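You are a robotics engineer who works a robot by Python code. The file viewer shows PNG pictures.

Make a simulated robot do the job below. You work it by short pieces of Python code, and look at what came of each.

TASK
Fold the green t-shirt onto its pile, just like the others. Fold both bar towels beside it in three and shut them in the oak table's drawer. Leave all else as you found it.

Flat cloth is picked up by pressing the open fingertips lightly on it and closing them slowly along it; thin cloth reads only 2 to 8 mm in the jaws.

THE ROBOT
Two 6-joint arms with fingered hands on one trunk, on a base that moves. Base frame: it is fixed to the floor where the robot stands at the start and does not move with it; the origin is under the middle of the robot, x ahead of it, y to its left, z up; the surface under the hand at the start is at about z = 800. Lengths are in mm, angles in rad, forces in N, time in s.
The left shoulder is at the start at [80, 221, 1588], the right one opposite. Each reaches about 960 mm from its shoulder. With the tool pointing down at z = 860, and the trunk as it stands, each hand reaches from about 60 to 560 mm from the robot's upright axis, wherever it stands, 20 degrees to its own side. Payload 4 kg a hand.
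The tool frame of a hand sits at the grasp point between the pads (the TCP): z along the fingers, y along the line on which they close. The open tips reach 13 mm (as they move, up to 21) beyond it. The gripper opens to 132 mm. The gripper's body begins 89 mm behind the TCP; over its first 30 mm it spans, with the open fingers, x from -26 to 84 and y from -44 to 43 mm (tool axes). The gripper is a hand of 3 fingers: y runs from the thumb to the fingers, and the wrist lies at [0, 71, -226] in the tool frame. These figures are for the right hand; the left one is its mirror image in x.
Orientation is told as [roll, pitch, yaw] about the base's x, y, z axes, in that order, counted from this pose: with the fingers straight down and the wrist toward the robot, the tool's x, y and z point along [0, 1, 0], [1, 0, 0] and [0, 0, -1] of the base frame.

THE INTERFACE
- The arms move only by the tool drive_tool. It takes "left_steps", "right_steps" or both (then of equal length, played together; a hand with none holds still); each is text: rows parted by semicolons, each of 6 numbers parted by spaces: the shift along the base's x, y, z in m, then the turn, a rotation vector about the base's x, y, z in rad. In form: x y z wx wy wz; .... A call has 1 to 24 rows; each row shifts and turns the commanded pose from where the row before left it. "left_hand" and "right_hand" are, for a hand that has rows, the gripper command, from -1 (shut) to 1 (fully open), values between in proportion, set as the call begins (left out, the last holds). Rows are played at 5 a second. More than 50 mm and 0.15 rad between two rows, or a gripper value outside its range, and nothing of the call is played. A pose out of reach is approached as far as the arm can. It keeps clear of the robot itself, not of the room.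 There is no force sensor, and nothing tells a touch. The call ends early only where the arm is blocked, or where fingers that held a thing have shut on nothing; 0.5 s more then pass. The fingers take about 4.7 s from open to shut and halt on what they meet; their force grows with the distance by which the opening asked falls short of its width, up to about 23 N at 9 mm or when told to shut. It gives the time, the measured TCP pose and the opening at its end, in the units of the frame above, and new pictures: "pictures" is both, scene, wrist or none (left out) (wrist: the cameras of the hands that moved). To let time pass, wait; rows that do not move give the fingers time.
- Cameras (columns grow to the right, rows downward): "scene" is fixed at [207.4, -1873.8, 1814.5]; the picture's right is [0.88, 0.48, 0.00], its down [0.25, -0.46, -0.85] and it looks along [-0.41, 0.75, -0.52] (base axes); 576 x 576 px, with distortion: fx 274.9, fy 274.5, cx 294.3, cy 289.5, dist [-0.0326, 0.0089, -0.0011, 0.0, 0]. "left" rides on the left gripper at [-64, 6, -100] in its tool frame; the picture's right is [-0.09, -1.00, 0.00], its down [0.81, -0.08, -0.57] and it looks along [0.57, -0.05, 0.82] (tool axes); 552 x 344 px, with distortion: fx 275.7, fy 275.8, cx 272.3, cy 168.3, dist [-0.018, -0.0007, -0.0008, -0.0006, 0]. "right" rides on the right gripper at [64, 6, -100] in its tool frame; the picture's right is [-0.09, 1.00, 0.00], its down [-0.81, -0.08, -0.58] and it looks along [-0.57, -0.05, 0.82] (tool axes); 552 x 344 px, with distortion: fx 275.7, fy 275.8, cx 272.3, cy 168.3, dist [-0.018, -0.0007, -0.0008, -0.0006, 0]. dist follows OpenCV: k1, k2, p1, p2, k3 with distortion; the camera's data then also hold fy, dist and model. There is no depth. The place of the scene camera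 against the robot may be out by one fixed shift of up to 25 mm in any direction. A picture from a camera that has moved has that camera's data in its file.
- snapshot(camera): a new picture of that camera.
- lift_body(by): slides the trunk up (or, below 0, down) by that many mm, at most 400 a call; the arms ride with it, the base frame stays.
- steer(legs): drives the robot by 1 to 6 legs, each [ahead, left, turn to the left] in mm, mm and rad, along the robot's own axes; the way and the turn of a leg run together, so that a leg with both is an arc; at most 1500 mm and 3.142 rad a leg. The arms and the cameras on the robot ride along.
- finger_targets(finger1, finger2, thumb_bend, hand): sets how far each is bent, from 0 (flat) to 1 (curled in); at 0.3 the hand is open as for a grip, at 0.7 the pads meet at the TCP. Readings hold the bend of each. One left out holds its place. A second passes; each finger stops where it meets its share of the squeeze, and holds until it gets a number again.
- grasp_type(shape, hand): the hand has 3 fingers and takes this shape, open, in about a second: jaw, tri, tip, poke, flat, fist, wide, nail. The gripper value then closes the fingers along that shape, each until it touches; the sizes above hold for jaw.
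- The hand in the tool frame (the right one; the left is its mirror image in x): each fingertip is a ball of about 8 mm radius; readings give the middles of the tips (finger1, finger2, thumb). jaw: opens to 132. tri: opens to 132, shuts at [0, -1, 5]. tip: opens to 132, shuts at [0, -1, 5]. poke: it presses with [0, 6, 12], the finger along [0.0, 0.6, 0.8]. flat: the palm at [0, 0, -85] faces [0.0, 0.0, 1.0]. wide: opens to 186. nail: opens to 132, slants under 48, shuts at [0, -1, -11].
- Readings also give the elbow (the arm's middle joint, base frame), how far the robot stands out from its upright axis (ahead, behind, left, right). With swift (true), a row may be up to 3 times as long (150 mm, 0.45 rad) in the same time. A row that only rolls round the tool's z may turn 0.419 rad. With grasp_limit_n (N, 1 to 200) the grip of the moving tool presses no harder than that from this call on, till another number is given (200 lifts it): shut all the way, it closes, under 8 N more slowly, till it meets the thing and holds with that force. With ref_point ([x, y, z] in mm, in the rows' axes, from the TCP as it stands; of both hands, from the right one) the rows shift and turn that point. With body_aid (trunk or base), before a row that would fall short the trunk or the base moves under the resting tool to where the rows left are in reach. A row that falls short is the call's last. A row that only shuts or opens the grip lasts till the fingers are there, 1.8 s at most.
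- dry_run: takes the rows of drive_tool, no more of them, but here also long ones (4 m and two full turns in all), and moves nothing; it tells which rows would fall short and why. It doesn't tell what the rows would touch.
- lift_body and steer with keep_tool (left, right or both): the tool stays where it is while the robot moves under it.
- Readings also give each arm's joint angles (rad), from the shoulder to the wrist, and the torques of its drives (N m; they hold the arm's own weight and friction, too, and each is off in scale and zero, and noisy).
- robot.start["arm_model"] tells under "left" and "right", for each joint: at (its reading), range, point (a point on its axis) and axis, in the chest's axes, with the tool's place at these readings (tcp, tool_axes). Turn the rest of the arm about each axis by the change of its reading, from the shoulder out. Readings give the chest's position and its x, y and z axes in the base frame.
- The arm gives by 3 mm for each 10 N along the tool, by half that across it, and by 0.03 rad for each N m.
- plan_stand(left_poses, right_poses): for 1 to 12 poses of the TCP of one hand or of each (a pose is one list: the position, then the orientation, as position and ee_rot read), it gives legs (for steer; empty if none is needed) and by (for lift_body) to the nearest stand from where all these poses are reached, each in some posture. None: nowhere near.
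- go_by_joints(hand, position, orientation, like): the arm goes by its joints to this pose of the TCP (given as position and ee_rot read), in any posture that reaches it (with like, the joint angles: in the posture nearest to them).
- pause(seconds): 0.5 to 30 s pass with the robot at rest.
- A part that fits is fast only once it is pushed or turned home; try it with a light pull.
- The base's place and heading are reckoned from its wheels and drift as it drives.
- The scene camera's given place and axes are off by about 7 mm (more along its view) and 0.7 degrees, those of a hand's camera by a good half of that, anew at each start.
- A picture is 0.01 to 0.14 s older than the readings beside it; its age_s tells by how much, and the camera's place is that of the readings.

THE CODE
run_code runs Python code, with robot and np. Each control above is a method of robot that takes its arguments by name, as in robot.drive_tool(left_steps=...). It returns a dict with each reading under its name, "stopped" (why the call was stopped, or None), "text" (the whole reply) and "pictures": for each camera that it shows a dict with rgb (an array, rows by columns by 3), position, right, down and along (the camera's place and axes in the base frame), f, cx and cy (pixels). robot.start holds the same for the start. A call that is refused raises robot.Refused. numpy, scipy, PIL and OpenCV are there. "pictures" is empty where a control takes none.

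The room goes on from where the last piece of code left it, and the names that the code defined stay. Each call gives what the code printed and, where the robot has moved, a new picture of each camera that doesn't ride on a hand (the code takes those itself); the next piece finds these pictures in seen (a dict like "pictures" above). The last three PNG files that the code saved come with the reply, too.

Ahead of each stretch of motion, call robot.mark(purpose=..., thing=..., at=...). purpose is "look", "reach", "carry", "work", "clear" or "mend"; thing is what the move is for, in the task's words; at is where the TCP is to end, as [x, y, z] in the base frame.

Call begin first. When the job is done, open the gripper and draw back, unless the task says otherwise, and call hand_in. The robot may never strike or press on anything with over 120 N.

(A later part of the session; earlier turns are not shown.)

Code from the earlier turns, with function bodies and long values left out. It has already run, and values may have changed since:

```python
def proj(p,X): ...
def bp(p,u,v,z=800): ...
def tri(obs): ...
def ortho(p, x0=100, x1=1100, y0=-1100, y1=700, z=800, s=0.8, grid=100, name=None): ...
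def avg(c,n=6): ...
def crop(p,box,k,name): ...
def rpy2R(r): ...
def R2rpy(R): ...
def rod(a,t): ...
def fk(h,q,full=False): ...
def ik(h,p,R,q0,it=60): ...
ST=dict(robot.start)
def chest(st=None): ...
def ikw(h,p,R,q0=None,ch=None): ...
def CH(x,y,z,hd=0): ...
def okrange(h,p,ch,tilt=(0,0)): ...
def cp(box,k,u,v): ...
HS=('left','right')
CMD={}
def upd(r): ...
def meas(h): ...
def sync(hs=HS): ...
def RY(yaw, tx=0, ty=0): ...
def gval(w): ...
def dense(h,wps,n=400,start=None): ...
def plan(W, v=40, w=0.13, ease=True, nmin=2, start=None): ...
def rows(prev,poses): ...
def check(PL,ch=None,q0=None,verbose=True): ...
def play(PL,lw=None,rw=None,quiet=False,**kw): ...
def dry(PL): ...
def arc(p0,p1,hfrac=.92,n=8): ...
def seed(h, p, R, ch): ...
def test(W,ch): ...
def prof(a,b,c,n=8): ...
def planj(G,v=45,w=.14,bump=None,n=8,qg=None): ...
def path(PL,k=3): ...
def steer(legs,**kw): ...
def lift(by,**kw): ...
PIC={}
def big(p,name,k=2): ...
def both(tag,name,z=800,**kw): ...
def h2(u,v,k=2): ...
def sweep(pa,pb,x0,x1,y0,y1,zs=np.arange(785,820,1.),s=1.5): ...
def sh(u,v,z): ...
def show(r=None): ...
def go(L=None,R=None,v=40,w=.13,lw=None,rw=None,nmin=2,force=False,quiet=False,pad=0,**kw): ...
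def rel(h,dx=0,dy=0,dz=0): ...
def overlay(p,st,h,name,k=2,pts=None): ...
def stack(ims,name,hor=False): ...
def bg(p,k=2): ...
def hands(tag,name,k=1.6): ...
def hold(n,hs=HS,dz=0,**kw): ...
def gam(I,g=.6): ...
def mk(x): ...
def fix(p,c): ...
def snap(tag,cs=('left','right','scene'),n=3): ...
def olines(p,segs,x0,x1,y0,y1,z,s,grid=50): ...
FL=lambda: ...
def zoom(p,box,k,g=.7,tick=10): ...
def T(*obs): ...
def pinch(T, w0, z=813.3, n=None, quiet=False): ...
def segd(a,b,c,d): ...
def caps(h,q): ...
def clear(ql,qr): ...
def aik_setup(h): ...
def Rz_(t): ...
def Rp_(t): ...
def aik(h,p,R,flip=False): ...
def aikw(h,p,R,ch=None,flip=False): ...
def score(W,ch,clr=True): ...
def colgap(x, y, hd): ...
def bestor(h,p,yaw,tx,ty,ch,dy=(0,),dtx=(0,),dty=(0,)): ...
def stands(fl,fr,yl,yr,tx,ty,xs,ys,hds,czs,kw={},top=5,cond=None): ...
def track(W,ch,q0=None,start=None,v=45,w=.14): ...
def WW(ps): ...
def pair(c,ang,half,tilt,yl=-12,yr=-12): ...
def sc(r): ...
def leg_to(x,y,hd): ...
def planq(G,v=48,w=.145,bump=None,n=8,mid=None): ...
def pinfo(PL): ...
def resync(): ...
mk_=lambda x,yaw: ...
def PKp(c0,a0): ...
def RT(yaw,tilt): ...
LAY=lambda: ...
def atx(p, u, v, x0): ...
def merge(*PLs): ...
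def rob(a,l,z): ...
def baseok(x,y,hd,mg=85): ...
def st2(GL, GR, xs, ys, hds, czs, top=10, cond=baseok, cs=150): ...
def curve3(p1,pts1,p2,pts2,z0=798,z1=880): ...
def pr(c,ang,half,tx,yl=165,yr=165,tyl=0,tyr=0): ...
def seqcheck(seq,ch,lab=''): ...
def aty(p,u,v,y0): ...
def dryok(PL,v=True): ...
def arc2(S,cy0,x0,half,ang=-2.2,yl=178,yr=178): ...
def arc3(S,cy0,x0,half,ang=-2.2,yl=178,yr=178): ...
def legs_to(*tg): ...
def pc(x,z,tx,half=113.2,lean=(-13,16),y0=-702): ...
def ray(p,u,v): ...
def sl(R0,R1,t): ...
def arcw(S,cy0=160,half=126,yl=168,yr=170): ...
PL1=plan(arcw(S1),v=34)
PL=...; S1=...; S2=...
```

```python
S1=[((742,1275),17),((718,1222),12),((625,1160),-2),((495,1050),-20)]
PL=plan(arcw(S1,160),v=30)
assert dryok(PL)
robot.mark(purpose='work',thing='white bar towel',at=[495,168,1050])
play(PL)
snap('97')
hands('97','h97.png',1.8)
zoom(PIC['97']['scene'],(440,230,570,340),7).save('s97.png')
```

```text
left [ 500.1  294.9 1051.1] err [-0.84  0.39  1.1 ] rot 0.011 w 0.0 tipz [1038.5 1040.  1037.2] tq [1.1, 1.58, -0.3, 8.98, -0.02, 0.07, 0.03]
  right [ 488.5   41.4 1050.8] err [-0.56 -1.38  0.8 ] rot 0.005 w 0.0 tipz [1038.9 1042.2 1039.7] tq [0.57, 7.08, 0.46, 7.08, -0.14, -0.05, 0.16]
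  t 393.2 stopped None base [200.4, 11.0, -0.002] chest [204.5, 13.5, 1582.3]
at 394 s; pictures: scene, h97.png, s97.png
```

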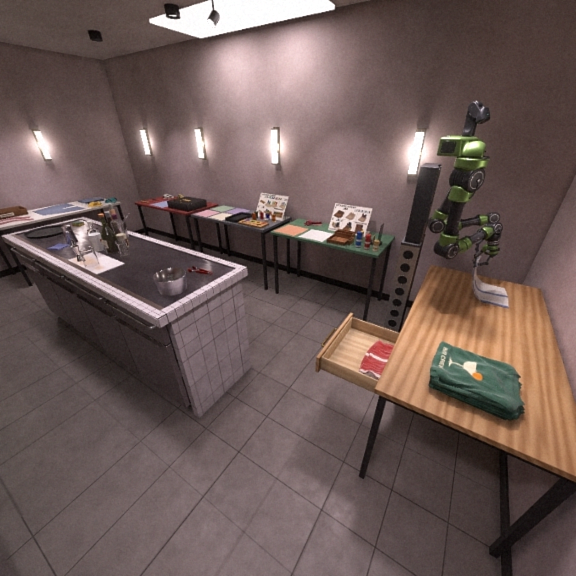

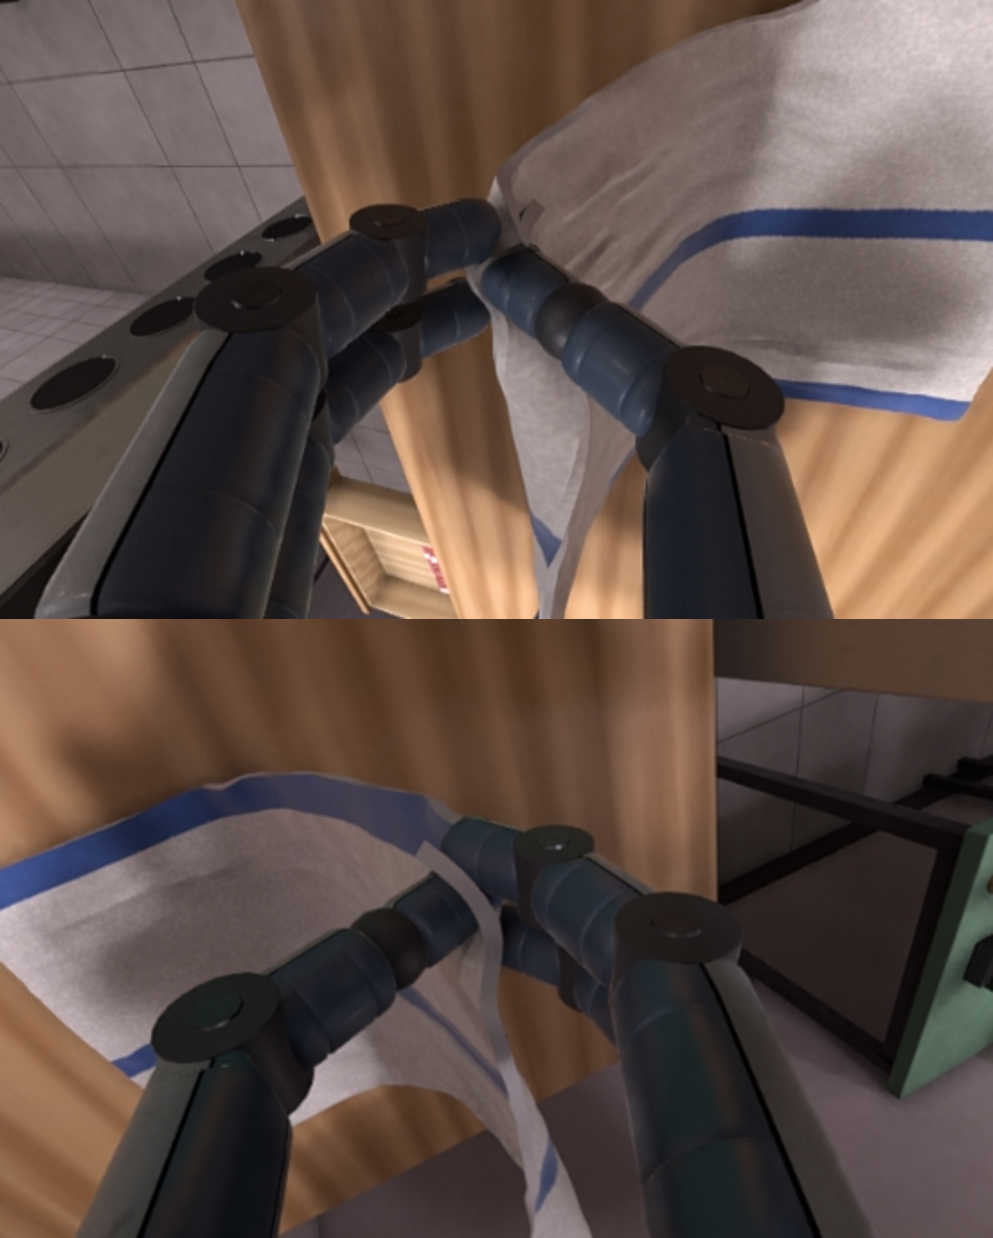

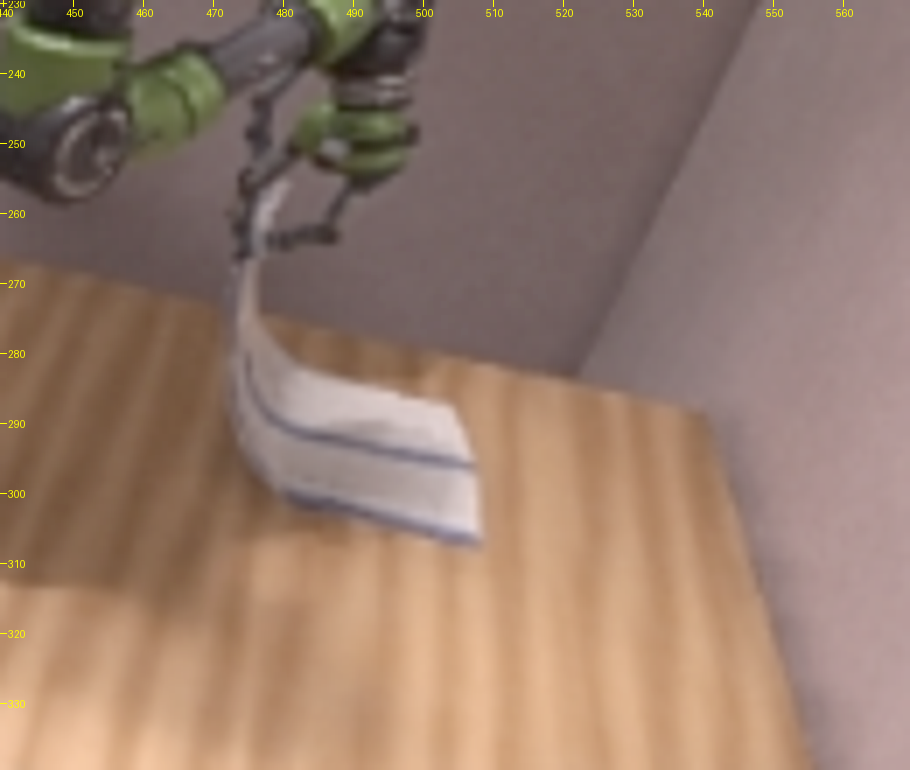

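```python
stack([ortho(PIC['97'][c],400,850,-50,400,804,1.3,50) for c in ('left','right','scene')],'o97.png',hor=True)
print(bp(PIC['97']['left'],967/1.8,417/1.8,804), bp(PIC['97']['scene'],508,307.5,804),bp(PIC['97']['scene'],504,287,804), bp(PIC['97']['right'],112/1.8,(1063-619)/1.8,804))
```

```text
[750.22  33.96 804.  ] [742.51  40.47 804.  ] [745.46 341.37 804.  ] [757.87 184.3  804.  ]
at 394 s; pictures: o97.png
```

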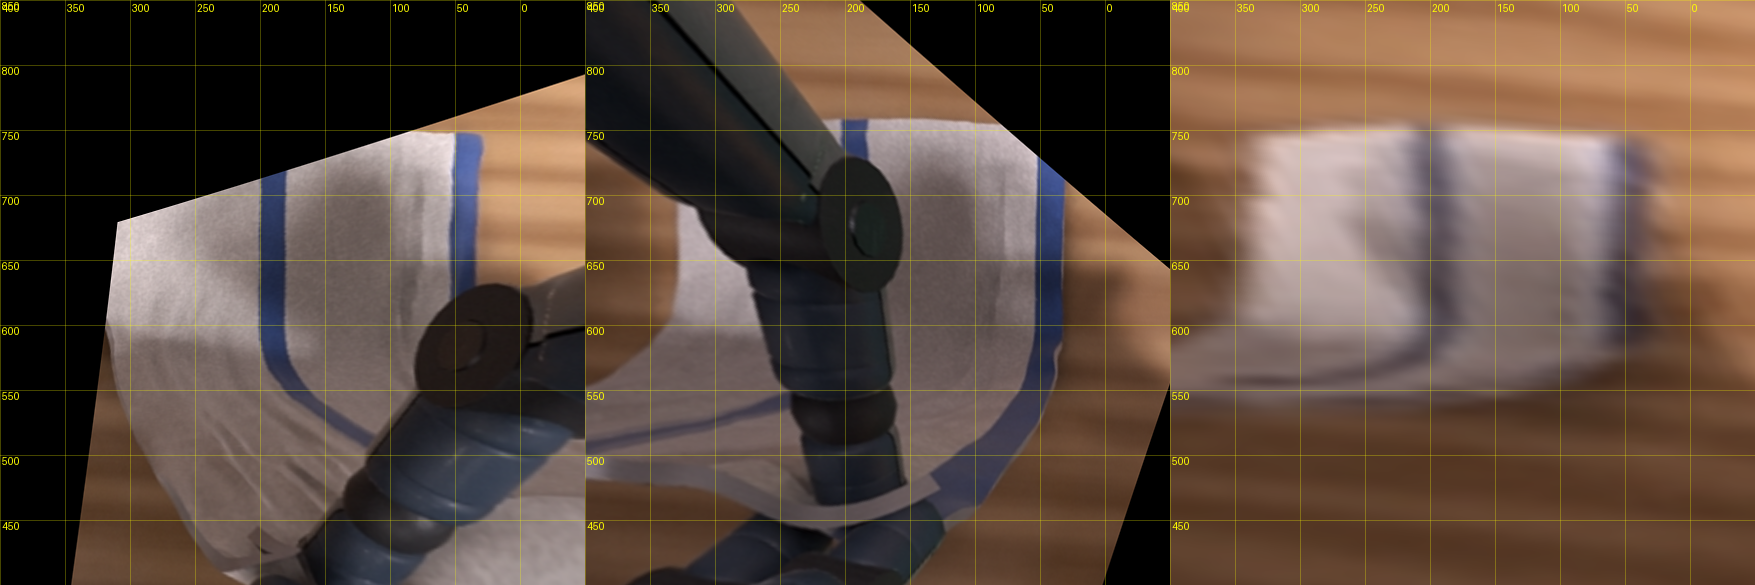

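```python
S2=[((468,173,1000),-1.8,-24),((452,175,958),-1.2,-26),((479,176,922),-.8,-26),((528,177,878),-.5,-27),((566,177.5,842),-.5,-29),((578,177.5,828),-.5,-30)]
PL=plan(WW([pr(c,a,127.3,tx,168,170) for c,a,tx in S2]),v=26)
check(PL);pinfo(PL)
assert dryok(PL)
robot.mark(purpose='work',thing='white bar towel',at=[578,177,828])
play(PL)
snap('98')
hands('98','h98.png',1.8)
zoom(PIC['98']['scene'],(440,240,540,330),8).save('s98.png')
```

```text
left rows 13 worst 0.0mm 0.000rad @10 maxstep 0.13 margin 0.35 (3, 0) q [ 0.23  0.04  0.    1.19  0.19 -1.11  2.65]
  right rows 13 worst 0.0mm 0.000rad @11 maxstep 0.16 margin 0.24 (5, 0) q [-0.66  0.29  0.    0.85 -0.21 -1.09 -2.24]
clear 142 lowest body {'left': 866, 'right': 866} tcp zmin {'left': 828, 'right': 828} xmax {'left': 579, 'right': 577}
  left [577.4 305.4 829.7] err [-1.71  0.6   1.7 ] rot 0.007 w 0.0 tipz [818.2 820.  814.6] tq [0.93, 6.27, -0.27, 8.34, 0.13, -0.19, 0.03]
  right [576.3  48.6 828.5] err [-0.59 -1.6   0.5 ] rot 0.003 w 0.0 tipz [818.  822.2 817. ] tq [1.04, 13.45, -0.22, 5.57, -0.07, -0.05, 0.05]
  t 396.9 stopped None base [200.4, 11.0, -0.002] chest [205.8, 14.0, 1582.3]
at 397 s; pictures: scene, h98.png, s98.png
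```

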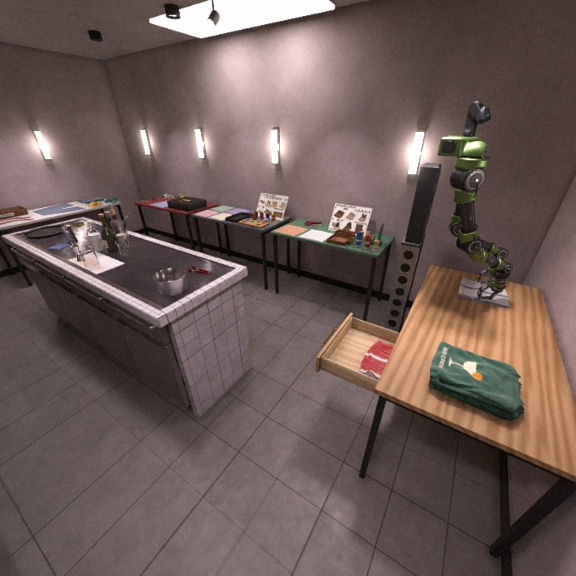

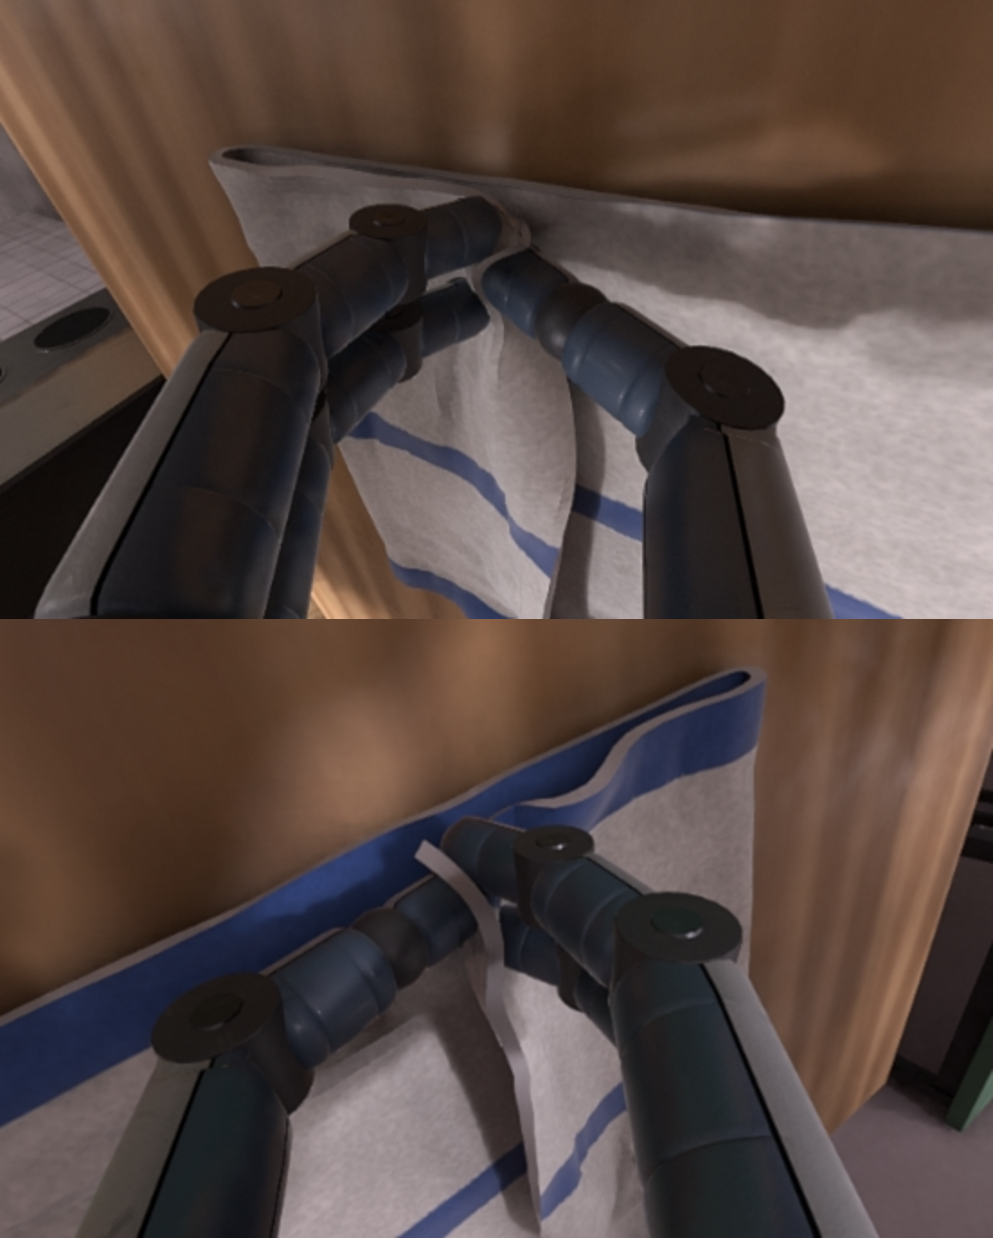

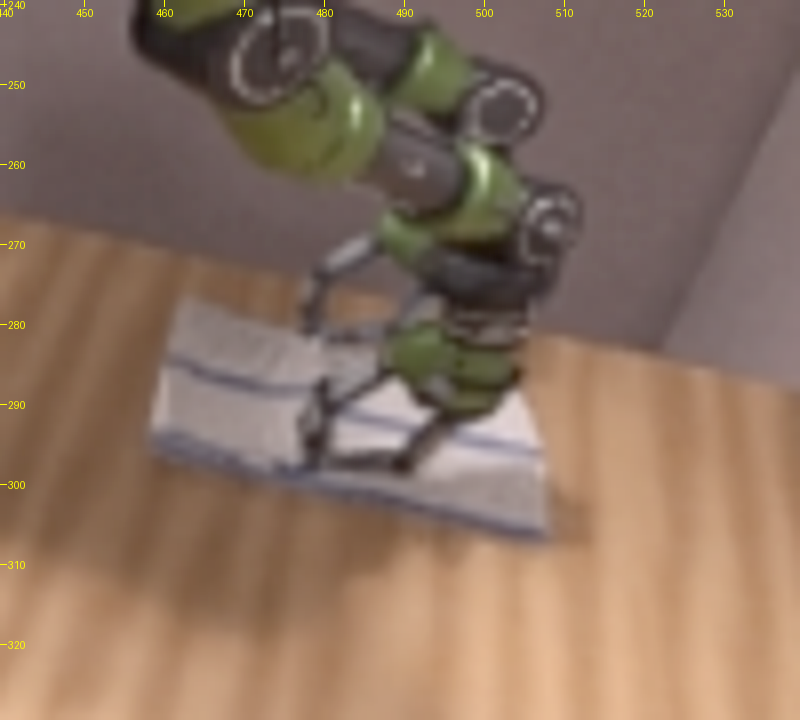

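```python
stack([ortho(PIC['98'][c],400,850,-50,400,806,1.3,50) for c in ('left','right','scene')],'o98.png',hor=True)
print(bp(PIC['98']['left'],210/1.8,156/1.8,810), bp(PIC['98']['right'],766/1.8,(676-619)/1.8,810))
```

```text
[455.39 323.   810.  ] [445.51  39.95 810.  ]
at 397 s; pictures: o98.png
```

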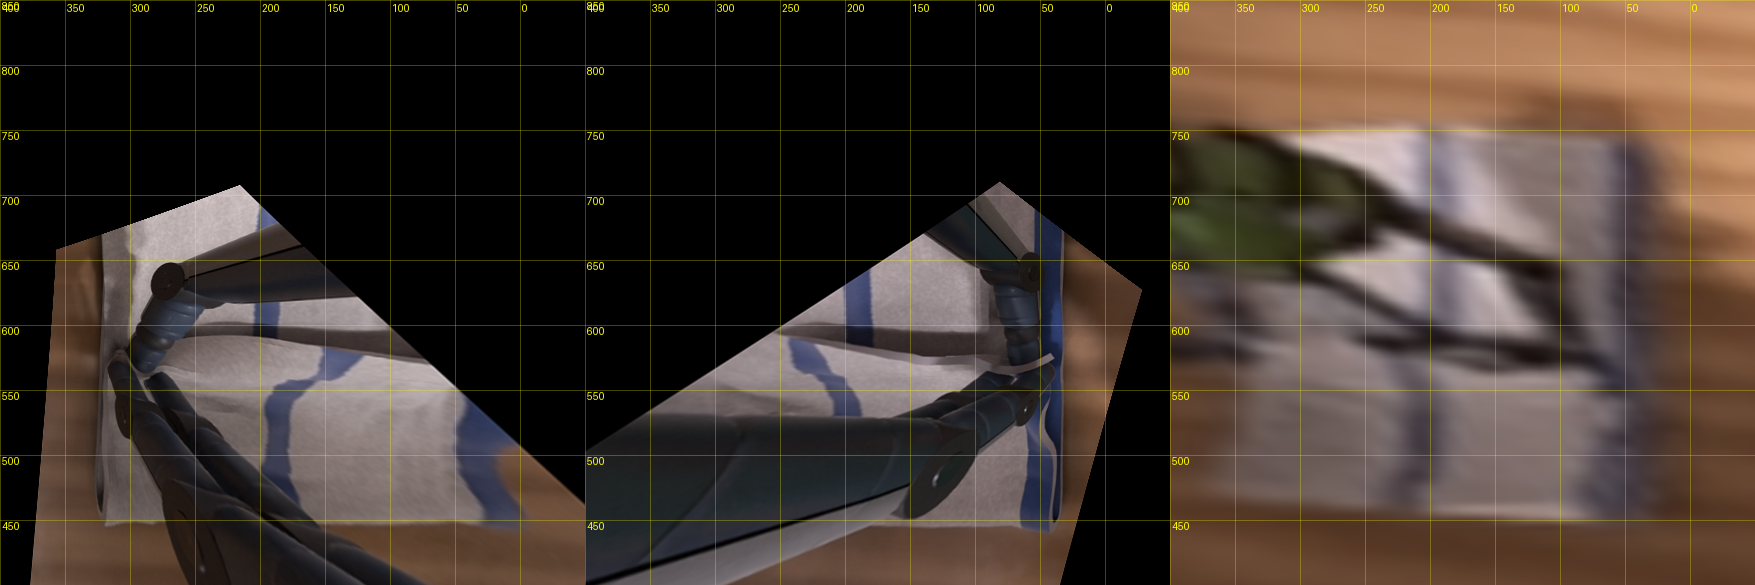

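```python
for chz in (1582,1530,1490,1460):
    seqcheck([pr((740,179,814),0,127,-5,176,176),pr((740,179,900),0,127,-5,176,176),pr((690,179,900),0,127,5,176,176),pr((600,179,930),0,127,12,176,176)],CH(202,13,chz),str(chz))
Wq=WW([pr((596,177.5,832),-.5,127.3,-30,168,170),pr((625,178,852),-.5,127.3,-27,169,171),pr((675,178,910),0,127.3,-16,173,174),pr((725,179,965),0,127,-5,176,176)])
PL=plan(Wq,v=32)
PL={h:[CMD[h]]*4+PL[h] for h in PL}
check(PL);pinfo(PL);print(dryok(PL));path(PL,1)
```

```text
1582  (0.32 -0.11 156) (0.20 0.50 154) (0.34 0.69 152) (0.43 0.85 143)
1530  (0.23 0.27 154) (0.16 0.62 154) (0.28 0.81 152) (0.50 0.80 142)
1490  (0.19 0.54 154) (0.14 0.57 154) (0.23 0.73 152) (0.43 0.69 142)
1460  (0.17 0.64 154) (0.12 0.53 154) (0.21 0.68 152) (0.35 0.61 142)
  left rows 13 worst 0.0mm 0.000rad @7 maxstep 0.09 margin 0.16 (6, 12) q [ 0.19  0.05  0.    1.59  0.17 -1.05  2.84]
  right rows 13 worst 0.0mm 0.000rad @7 maxstep 0.12 margin 0.61 (6, 12) q [-0.59  0.25  0.    1.33 -0.4  -1.12 -2.39]
clear 154 lowest body {'left': 866, 'right': 866} tcp zmin {'left': 828, 'right': 828} xmax {'left': 725, 'right': 725}
True
left [(579, 305, 828), (579, 305, 828), (579, 305, 828), (579, 305, 828), (589, 305, 830), (609, 305, 838), (631, 305, 856), (649, 305, 877), (666, 305, 899), (684, 305, 921), (704, 306, 942), (718, 306, 958), (725, 306, 965)]
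right [(577, 50, 828), (577, 50, 828), (577, 50, 828), (577, 50, 828), (587, 50, 830), (606, 50, 838), (628, 51, 856), (648, 51, 877), (666, 51, 899), (685, 51, 921), (704, 51, 942), (718, 52, 958), (725, 52, 965)]
at 397 s; pictures: scene
```

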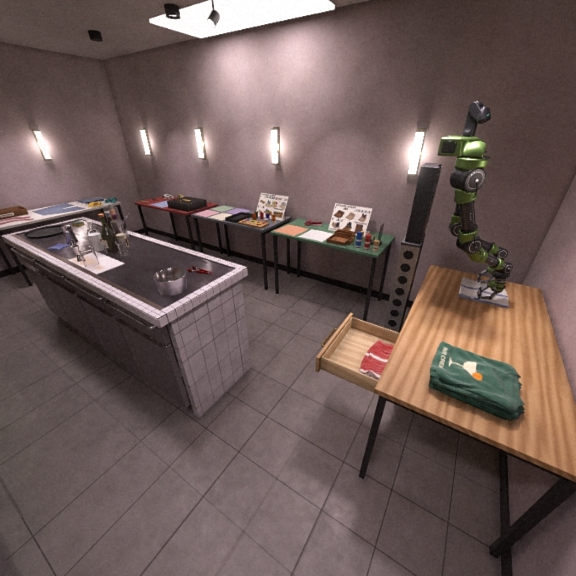

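```python
for h in PL:
    for i in range(4): PL[h][i]=(PL[h][i][0]+[0.5*(i+1),0,.5*(i+1)],PL[h][i][1])
    PL[h][4]=(PL[h][4][0]+[0,0,1.5],PL[h][4][1])
robot.mark(purpose='clear',thing='white bar towel',at=[725,179,965])
play(PL,lw=27,rw=27)
snap('99')
robot.mark(purpose='reach',thing='white bar towel',at=[740,179,814])
lift(-92)
snap('100')
hands('100','h100.png',1.8)
stack([stack_ for stack_ in [ortho(PIC[t][c],400,850,-50,400,805,1.3,50) for t,c in (('99','left'),('99','right'),('100','scene'))]],'o99.png',hor=True)
stack([ortho(PIC['100'][c],550,850,-20,380,804,2,25) for c in HS],'o100.png',hor=True)
```

```text
left [723.9 305.3 966.4] err [-1.1 -0.7  1.4] rot 0.008 w 28.9 tipz [955.2 954.9 952.2] tq [0.39, 7.39, -0.17, 9.65, -0.06, 0.38, 0.01]
  right [724.5  51.  966.1] err [-0.5 -1.   1.1] rot 0.002 w 27.5 tipz [955.3 954.9 951.6] tq [0.53, 13.72, -0.32, 7.4, -0.35, 0.26, 0.11]
  t 401.7 stopped None base [200.4, 11.0, -0.002] chest [206.5, 14.0, 1582.3]
  left [723.  305.4 875.1] err [0. 0. 0.] rot 0.000 w 28.9 tipz [863.9 863.6 860.9] tq [0.87, 7.66, -0.43, 9.48, 0.13, 0.46, -0.03]
  right [724.   50.6 874. ] err [0. 0. 0.] rot 0.000 w 27.5 tipz [863.2 862.8 859.5] tq [0.34, 14.02, -0.27, 7.0, -0.36, 0.36, 0.14]
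  t 403.4 stopped None base [200.4, 11.0, -0.002] chest [206.0, 13.8, 1490.8]
at 403 s; pictures: scene, h100.png, o99.png, o100.png
```

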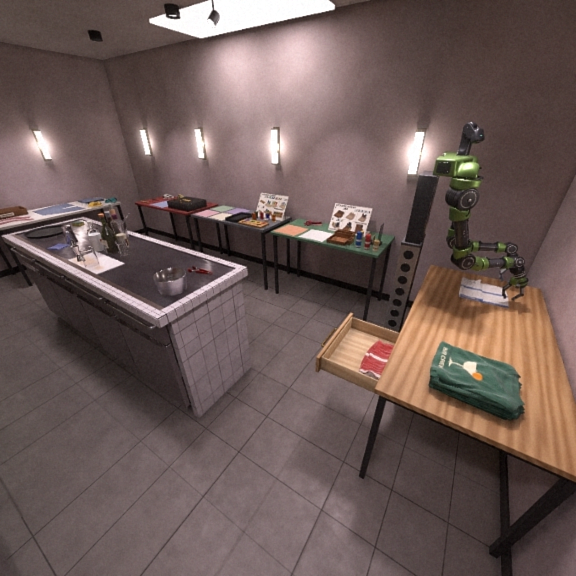

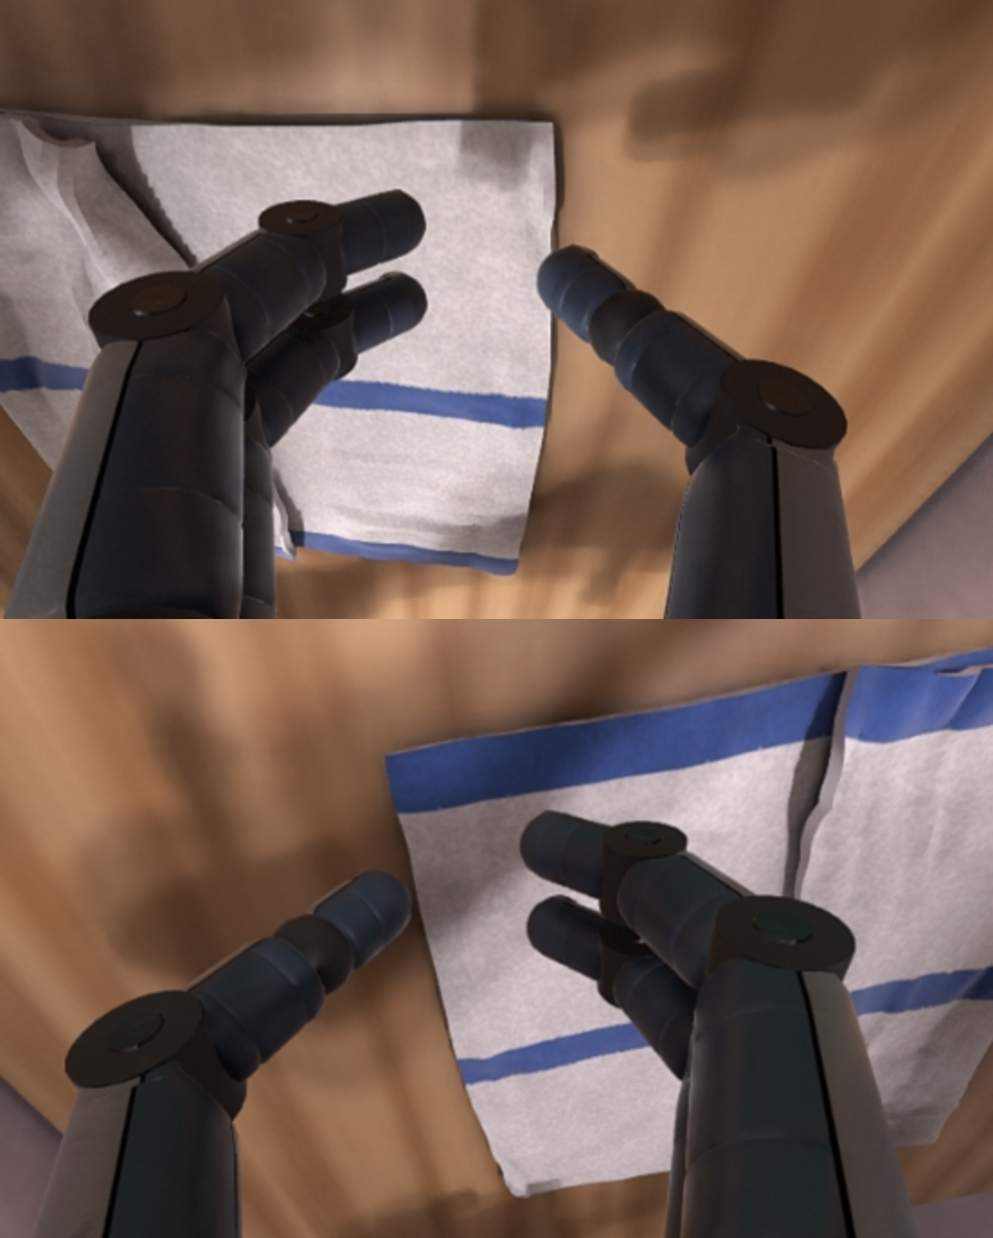

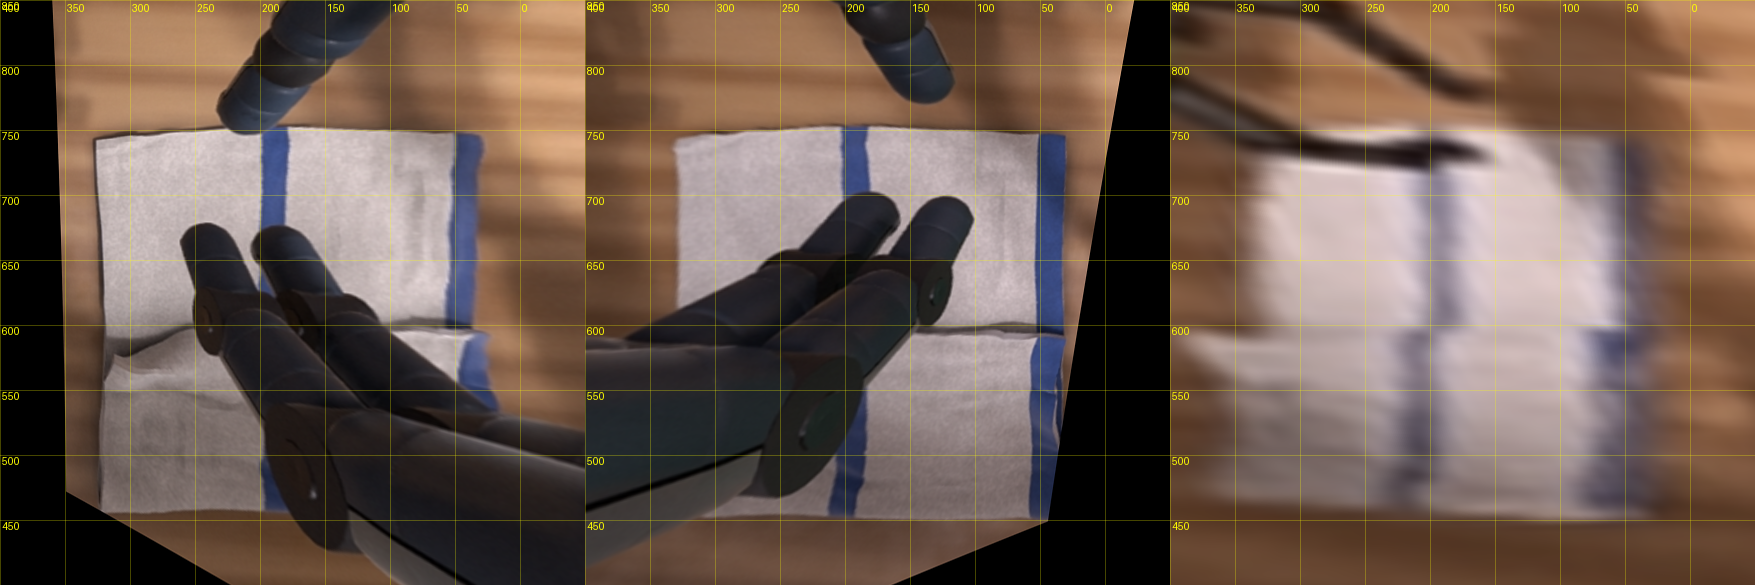

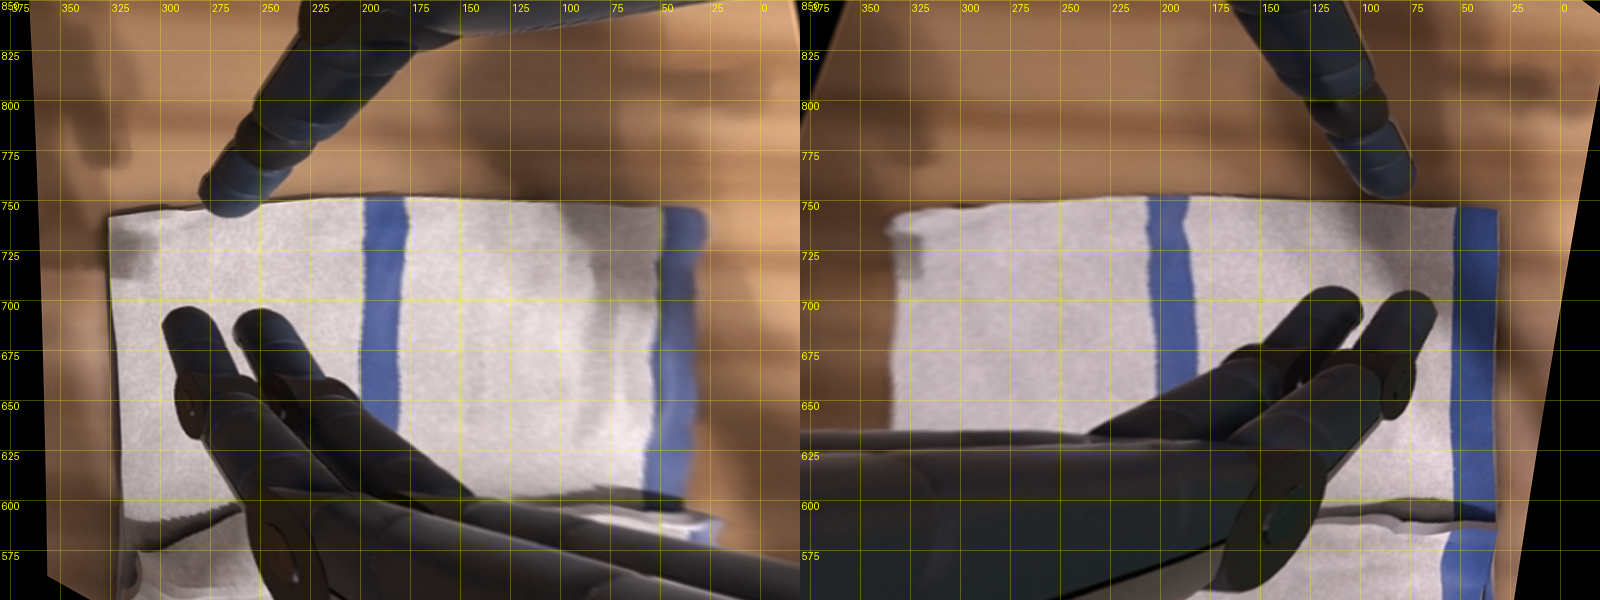

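```python
Rg=RY(176,-5)
go(L=[((731.3,304,835),Rg),((731.5,304,813.6),Rg)],R=[((734.3,52,835),Rg),((734.5,52,813.6),Rg)],v=18,w=.1,pad=1)
snap('101')
hands('101','h101.png',1.8)
for h in HS:
    p,R=meas(h);print(h,[(p+R@np.array(t)).round(1) for t in ST[h+'_fingertips']])
```

```text
left [732.2 304.1 815.8] err [0.7 0.1 2.2] rot 0.006 w 28.7 tipz [804.6 804.5 803.8] tq [0.49, 5.26, -0.11, 5.77, 0.15, -0.43, 0.12]
  right [735.2  52.4 815.9] err [0.7 0.4 2.3] rot 0.007 w 27.9 tipz [805.  804.6 801.5] tq [0.34, 13.07, -0.32, 5.16, 0.03, 0.27, 0.29]
  t 405.0 stopped None base [200.4, 11.0, -0.002] chest [204.7, 13.4, 1491.0]
left [array([710.4, 317.5, 812.6]), array([710.1, 293.2, 812.5]), array([754.1, 302.1, 811.8])]
right [array([711.9,  41.6, 813. ]), array([714. ,  66.1, 812.6]), array([756.4,  51. , 809.5])]
at 405 s; pictures: scene, h101.png
```

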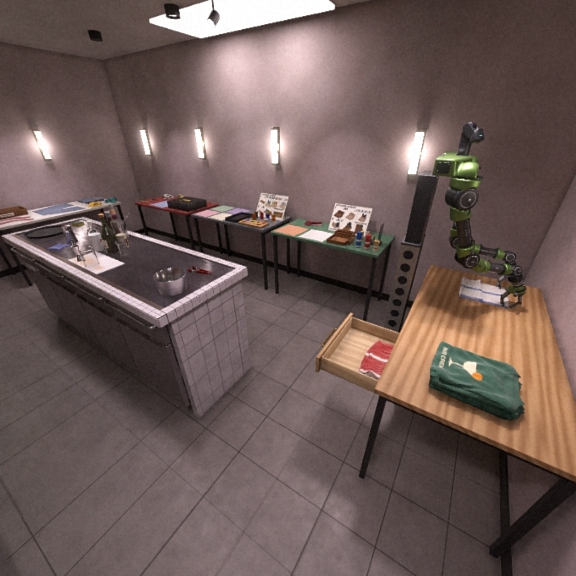

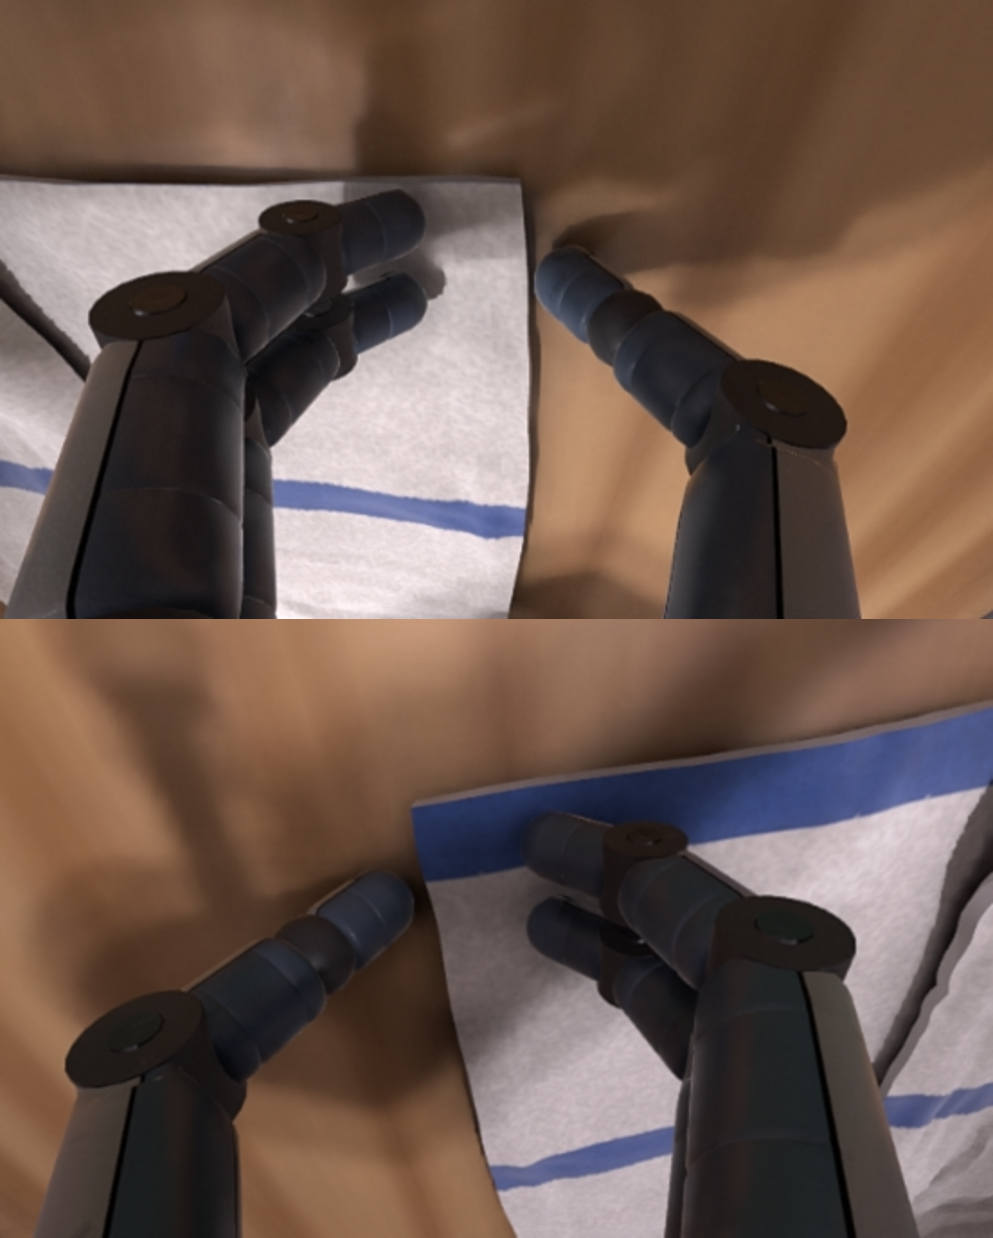

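```python
pinch({'left':(-13.5,0),'right':(-13.5,0)},28.5,z=813.6)
print(ST['left_fingertips'],ST['right_fingertips'])
snap('102')
hands('102','h102.png',1.8)
```

```text
left [719.  304.  815.6] err [1. 0. 2.] rot 0.005 w 1.4 tipz [803.4 802.9 802.4] tq [0.41, 5.5, -0.26, 6.63, 0.28, 0.11, 0.02]
  right [722.   53.4 816.2] err [1.  1.4 2.6] rot 0.005 w 0.0 tipz [803.6 802.7 804. ] tq [0.88, 10.51, -0.2, 4.74, -0.2, 0.16, 0.13]
  t 407.4 stopped None base [200.4, 11.0, -0.002] chest [204.4, 13.5, 1490.8]
[[-12.3, 6.2, 4.7], [12.5, 4.8, 5.2], [-0.3, -11.6, 4.2]] [[12.1, 5.0, 5.1], [-13.0, 7.3, 6.1], [0.2, -11.3, 3.3]]
at 407 s; pictures: scene, h102.png
```

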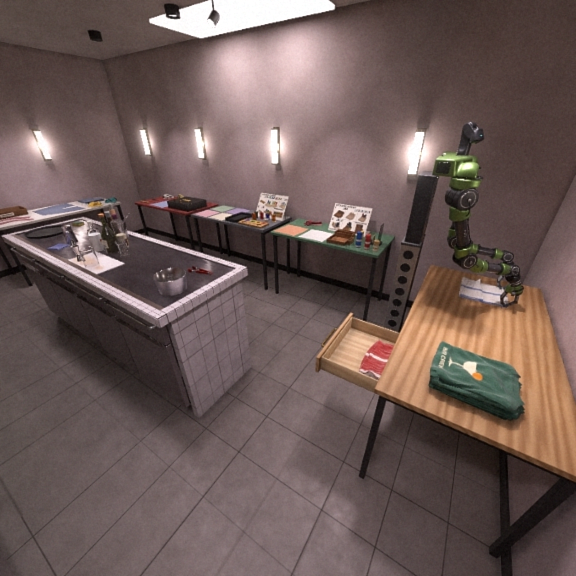

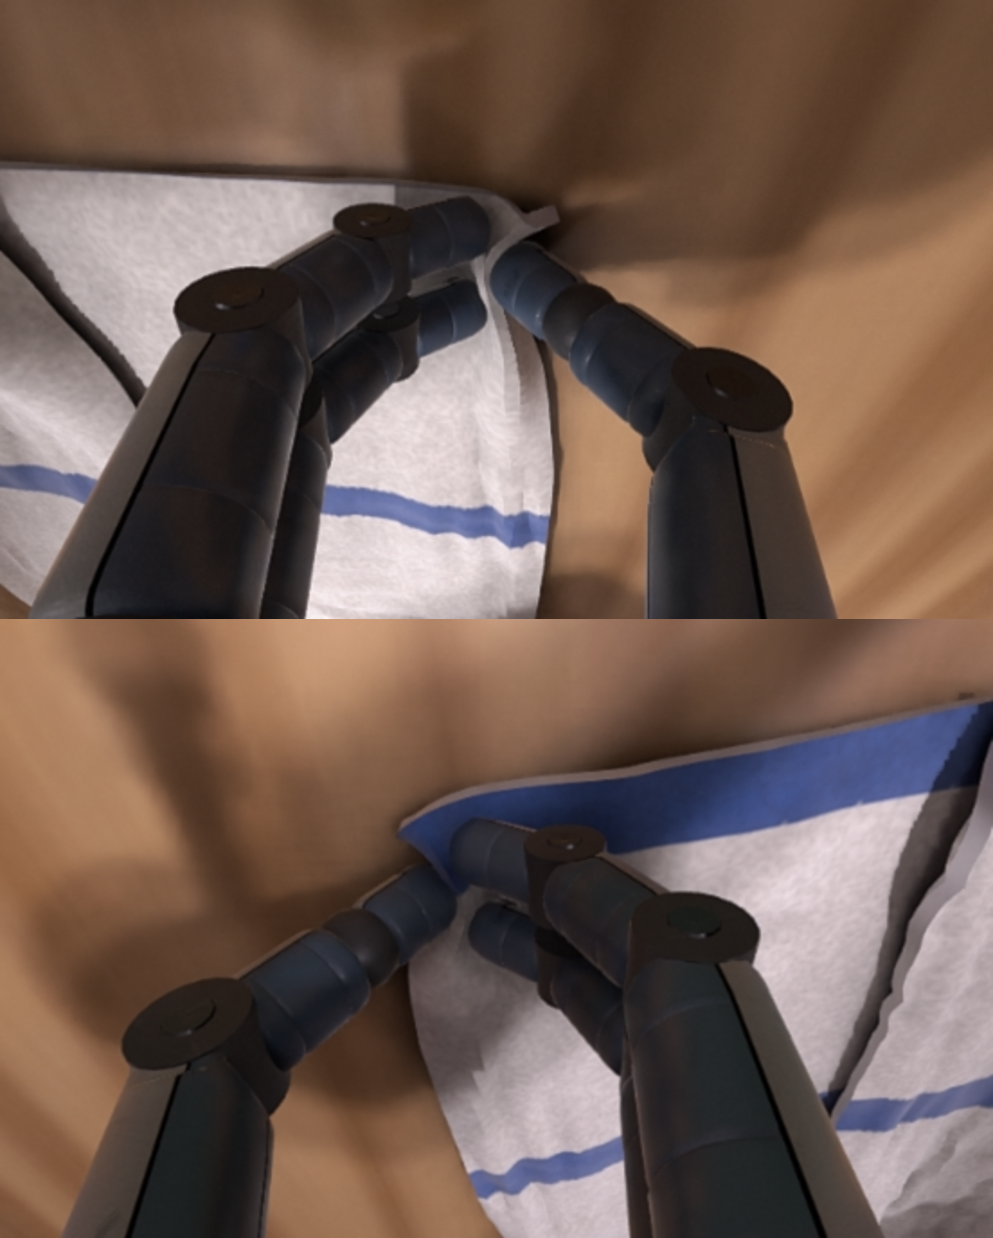

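```python
stack([zoom(PIC['102']['left'],(220,85,340,215),5),zoom(PIC['102']['right'],(190,80,310,210),5)],'z102.png',hor=True)
def arcF(S,cy=178,half=126,yl=176,yr=176): return WW([pr((x,cy,z),0,half,tx,yl,yr) for (x,z),tx in S])
SA=[((714,835),-4),((695,875),0),((655,912),6),((605,925),11)]
PL=plan(arcF(SA),v=22);check(PL);print(dryok(PL))
SB=[((560,915),16),((520,888),21),((497,858),24),((490,838),26)]
Wq=arcF(SA+SB)
for bx in (202,150,100,70): seqcheck(list(zip(Wq['left'],Wq['right'])),CH(bx,13,1491),str(bx))
```

```text
left rows 10 worst 0.0mm 0.000rad @0 maxstep 0.10 margin 0.19 (6, 1) q [ 0.33 -0.42  0.    2.1   0.4  -0.87  2.61]
  right rows 10 worst 0.0mm 0.000rad @0 maxstep 0.11 margin 0.69 (6, 1) q [-0.89 -0.12  0.    1.85 -0.74 -1.22 -2.1 ]
["left hand would fall short: row 10 (row 10: the arm would meet the robot's body; short by 7.0 mm and 0.017 rad; the last pose is in reach with the trunk moved by -100.0 mm; with body_aid the robot looks for a place from which the "]
False
202  (0.19 0.69 152) (0.20 0.70 151) (0.26 0.77 149) (0.40 0.71 142) (0.43 0.68 131) (0.24 0.63 108) (0.12 0.52 84) (0.08 0.47 76)
150  (0.17 0.53 153) (0.17 0.65 152) (0.21 0.71 150) (0.31 0.81 147) (0.50 0.75 141) (0.42 0.80 131) (0.32 0.70 121) (0.26 0.65 117)
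100  (0.16 0.19 153) (0.16 0.63 153) (0.18 0.66 151) (0.25 0.76 150) (0.40 0.84 146) (0.38 0.86 141) (0.31 0.85 136) (0.29 0.81 135)
70  (0.16 -0.02 154) (0.15 0.44 153) (0.17 0.64 152) (0.23 0.72 151) (0.35 0.83 149) (0.37 0.80 144) (0.28 0.80 141) (0.24 0.79 140)
at 407 s; pictures: scene, z102.png
```

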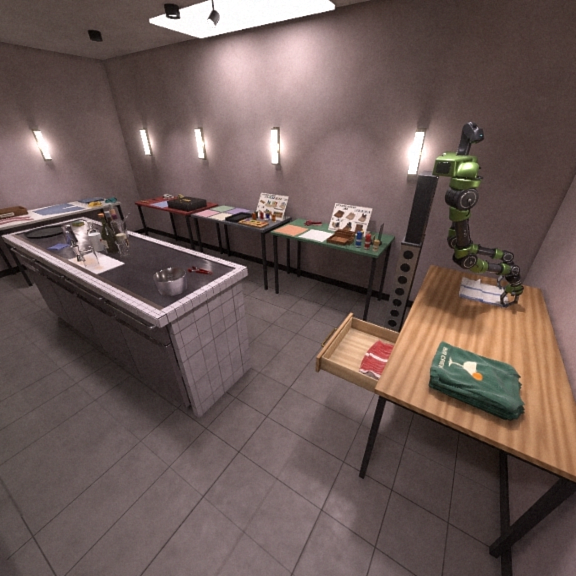

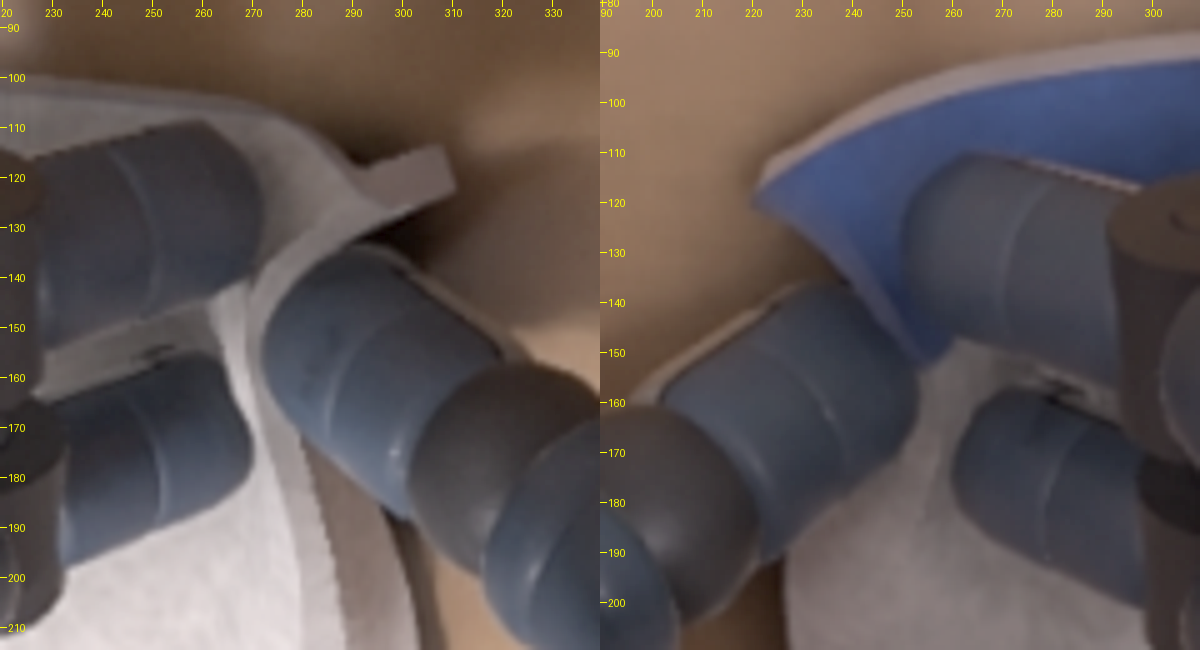

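```python
SA=[((716,832),-4),((697,872),0),((652,911),7)]
PL=plan(arcF(SA),v=20)
assert dryok(PL)
robot.mark(purpose='work',thing='white bar towel',at=[488,178,838])
play(PL)
print(ST['left_fingertips'],ST['right_fingertips'])
snap('103')
hands('103','h103.png',1.8)
zoom(PIC['103']['scene'],(440,240,540,330),8).save('s103.png')
```

```text
left [652.5 304.  910.7] err [ 0.5  0.  -0.3] rot 0.007 w 1.2 tipz [898.2 897.5 899.9] tq [0.89, 3.3, -0.23, 10.4, 0.14, 0.52, -0.08]
  right [652.4  51.6 911.1] err [ 0.4 -0.4  0.1] rot 0.007 w 0.0 tipz [897.4 896.3 901.1] tq [0.32, 9.05, -0.03, 7.88, -0.53, 0.21, 0.1]
  t 409.7 stopped None base [200.4, 11.0, -0.002] chest [205.2, 13.7, 1490.8]
[[-11.7, 5.8, 3.9], [11.6, 3.6, 4.7], [-0.3, -11.6, 4.2]] [[12.1, 5.0, 5.1], [-13.0, 7.3, 6.1], [0.2, -11.3, 3.3]]
at 410 s; pictures: scene, h103.png, s103.png
```

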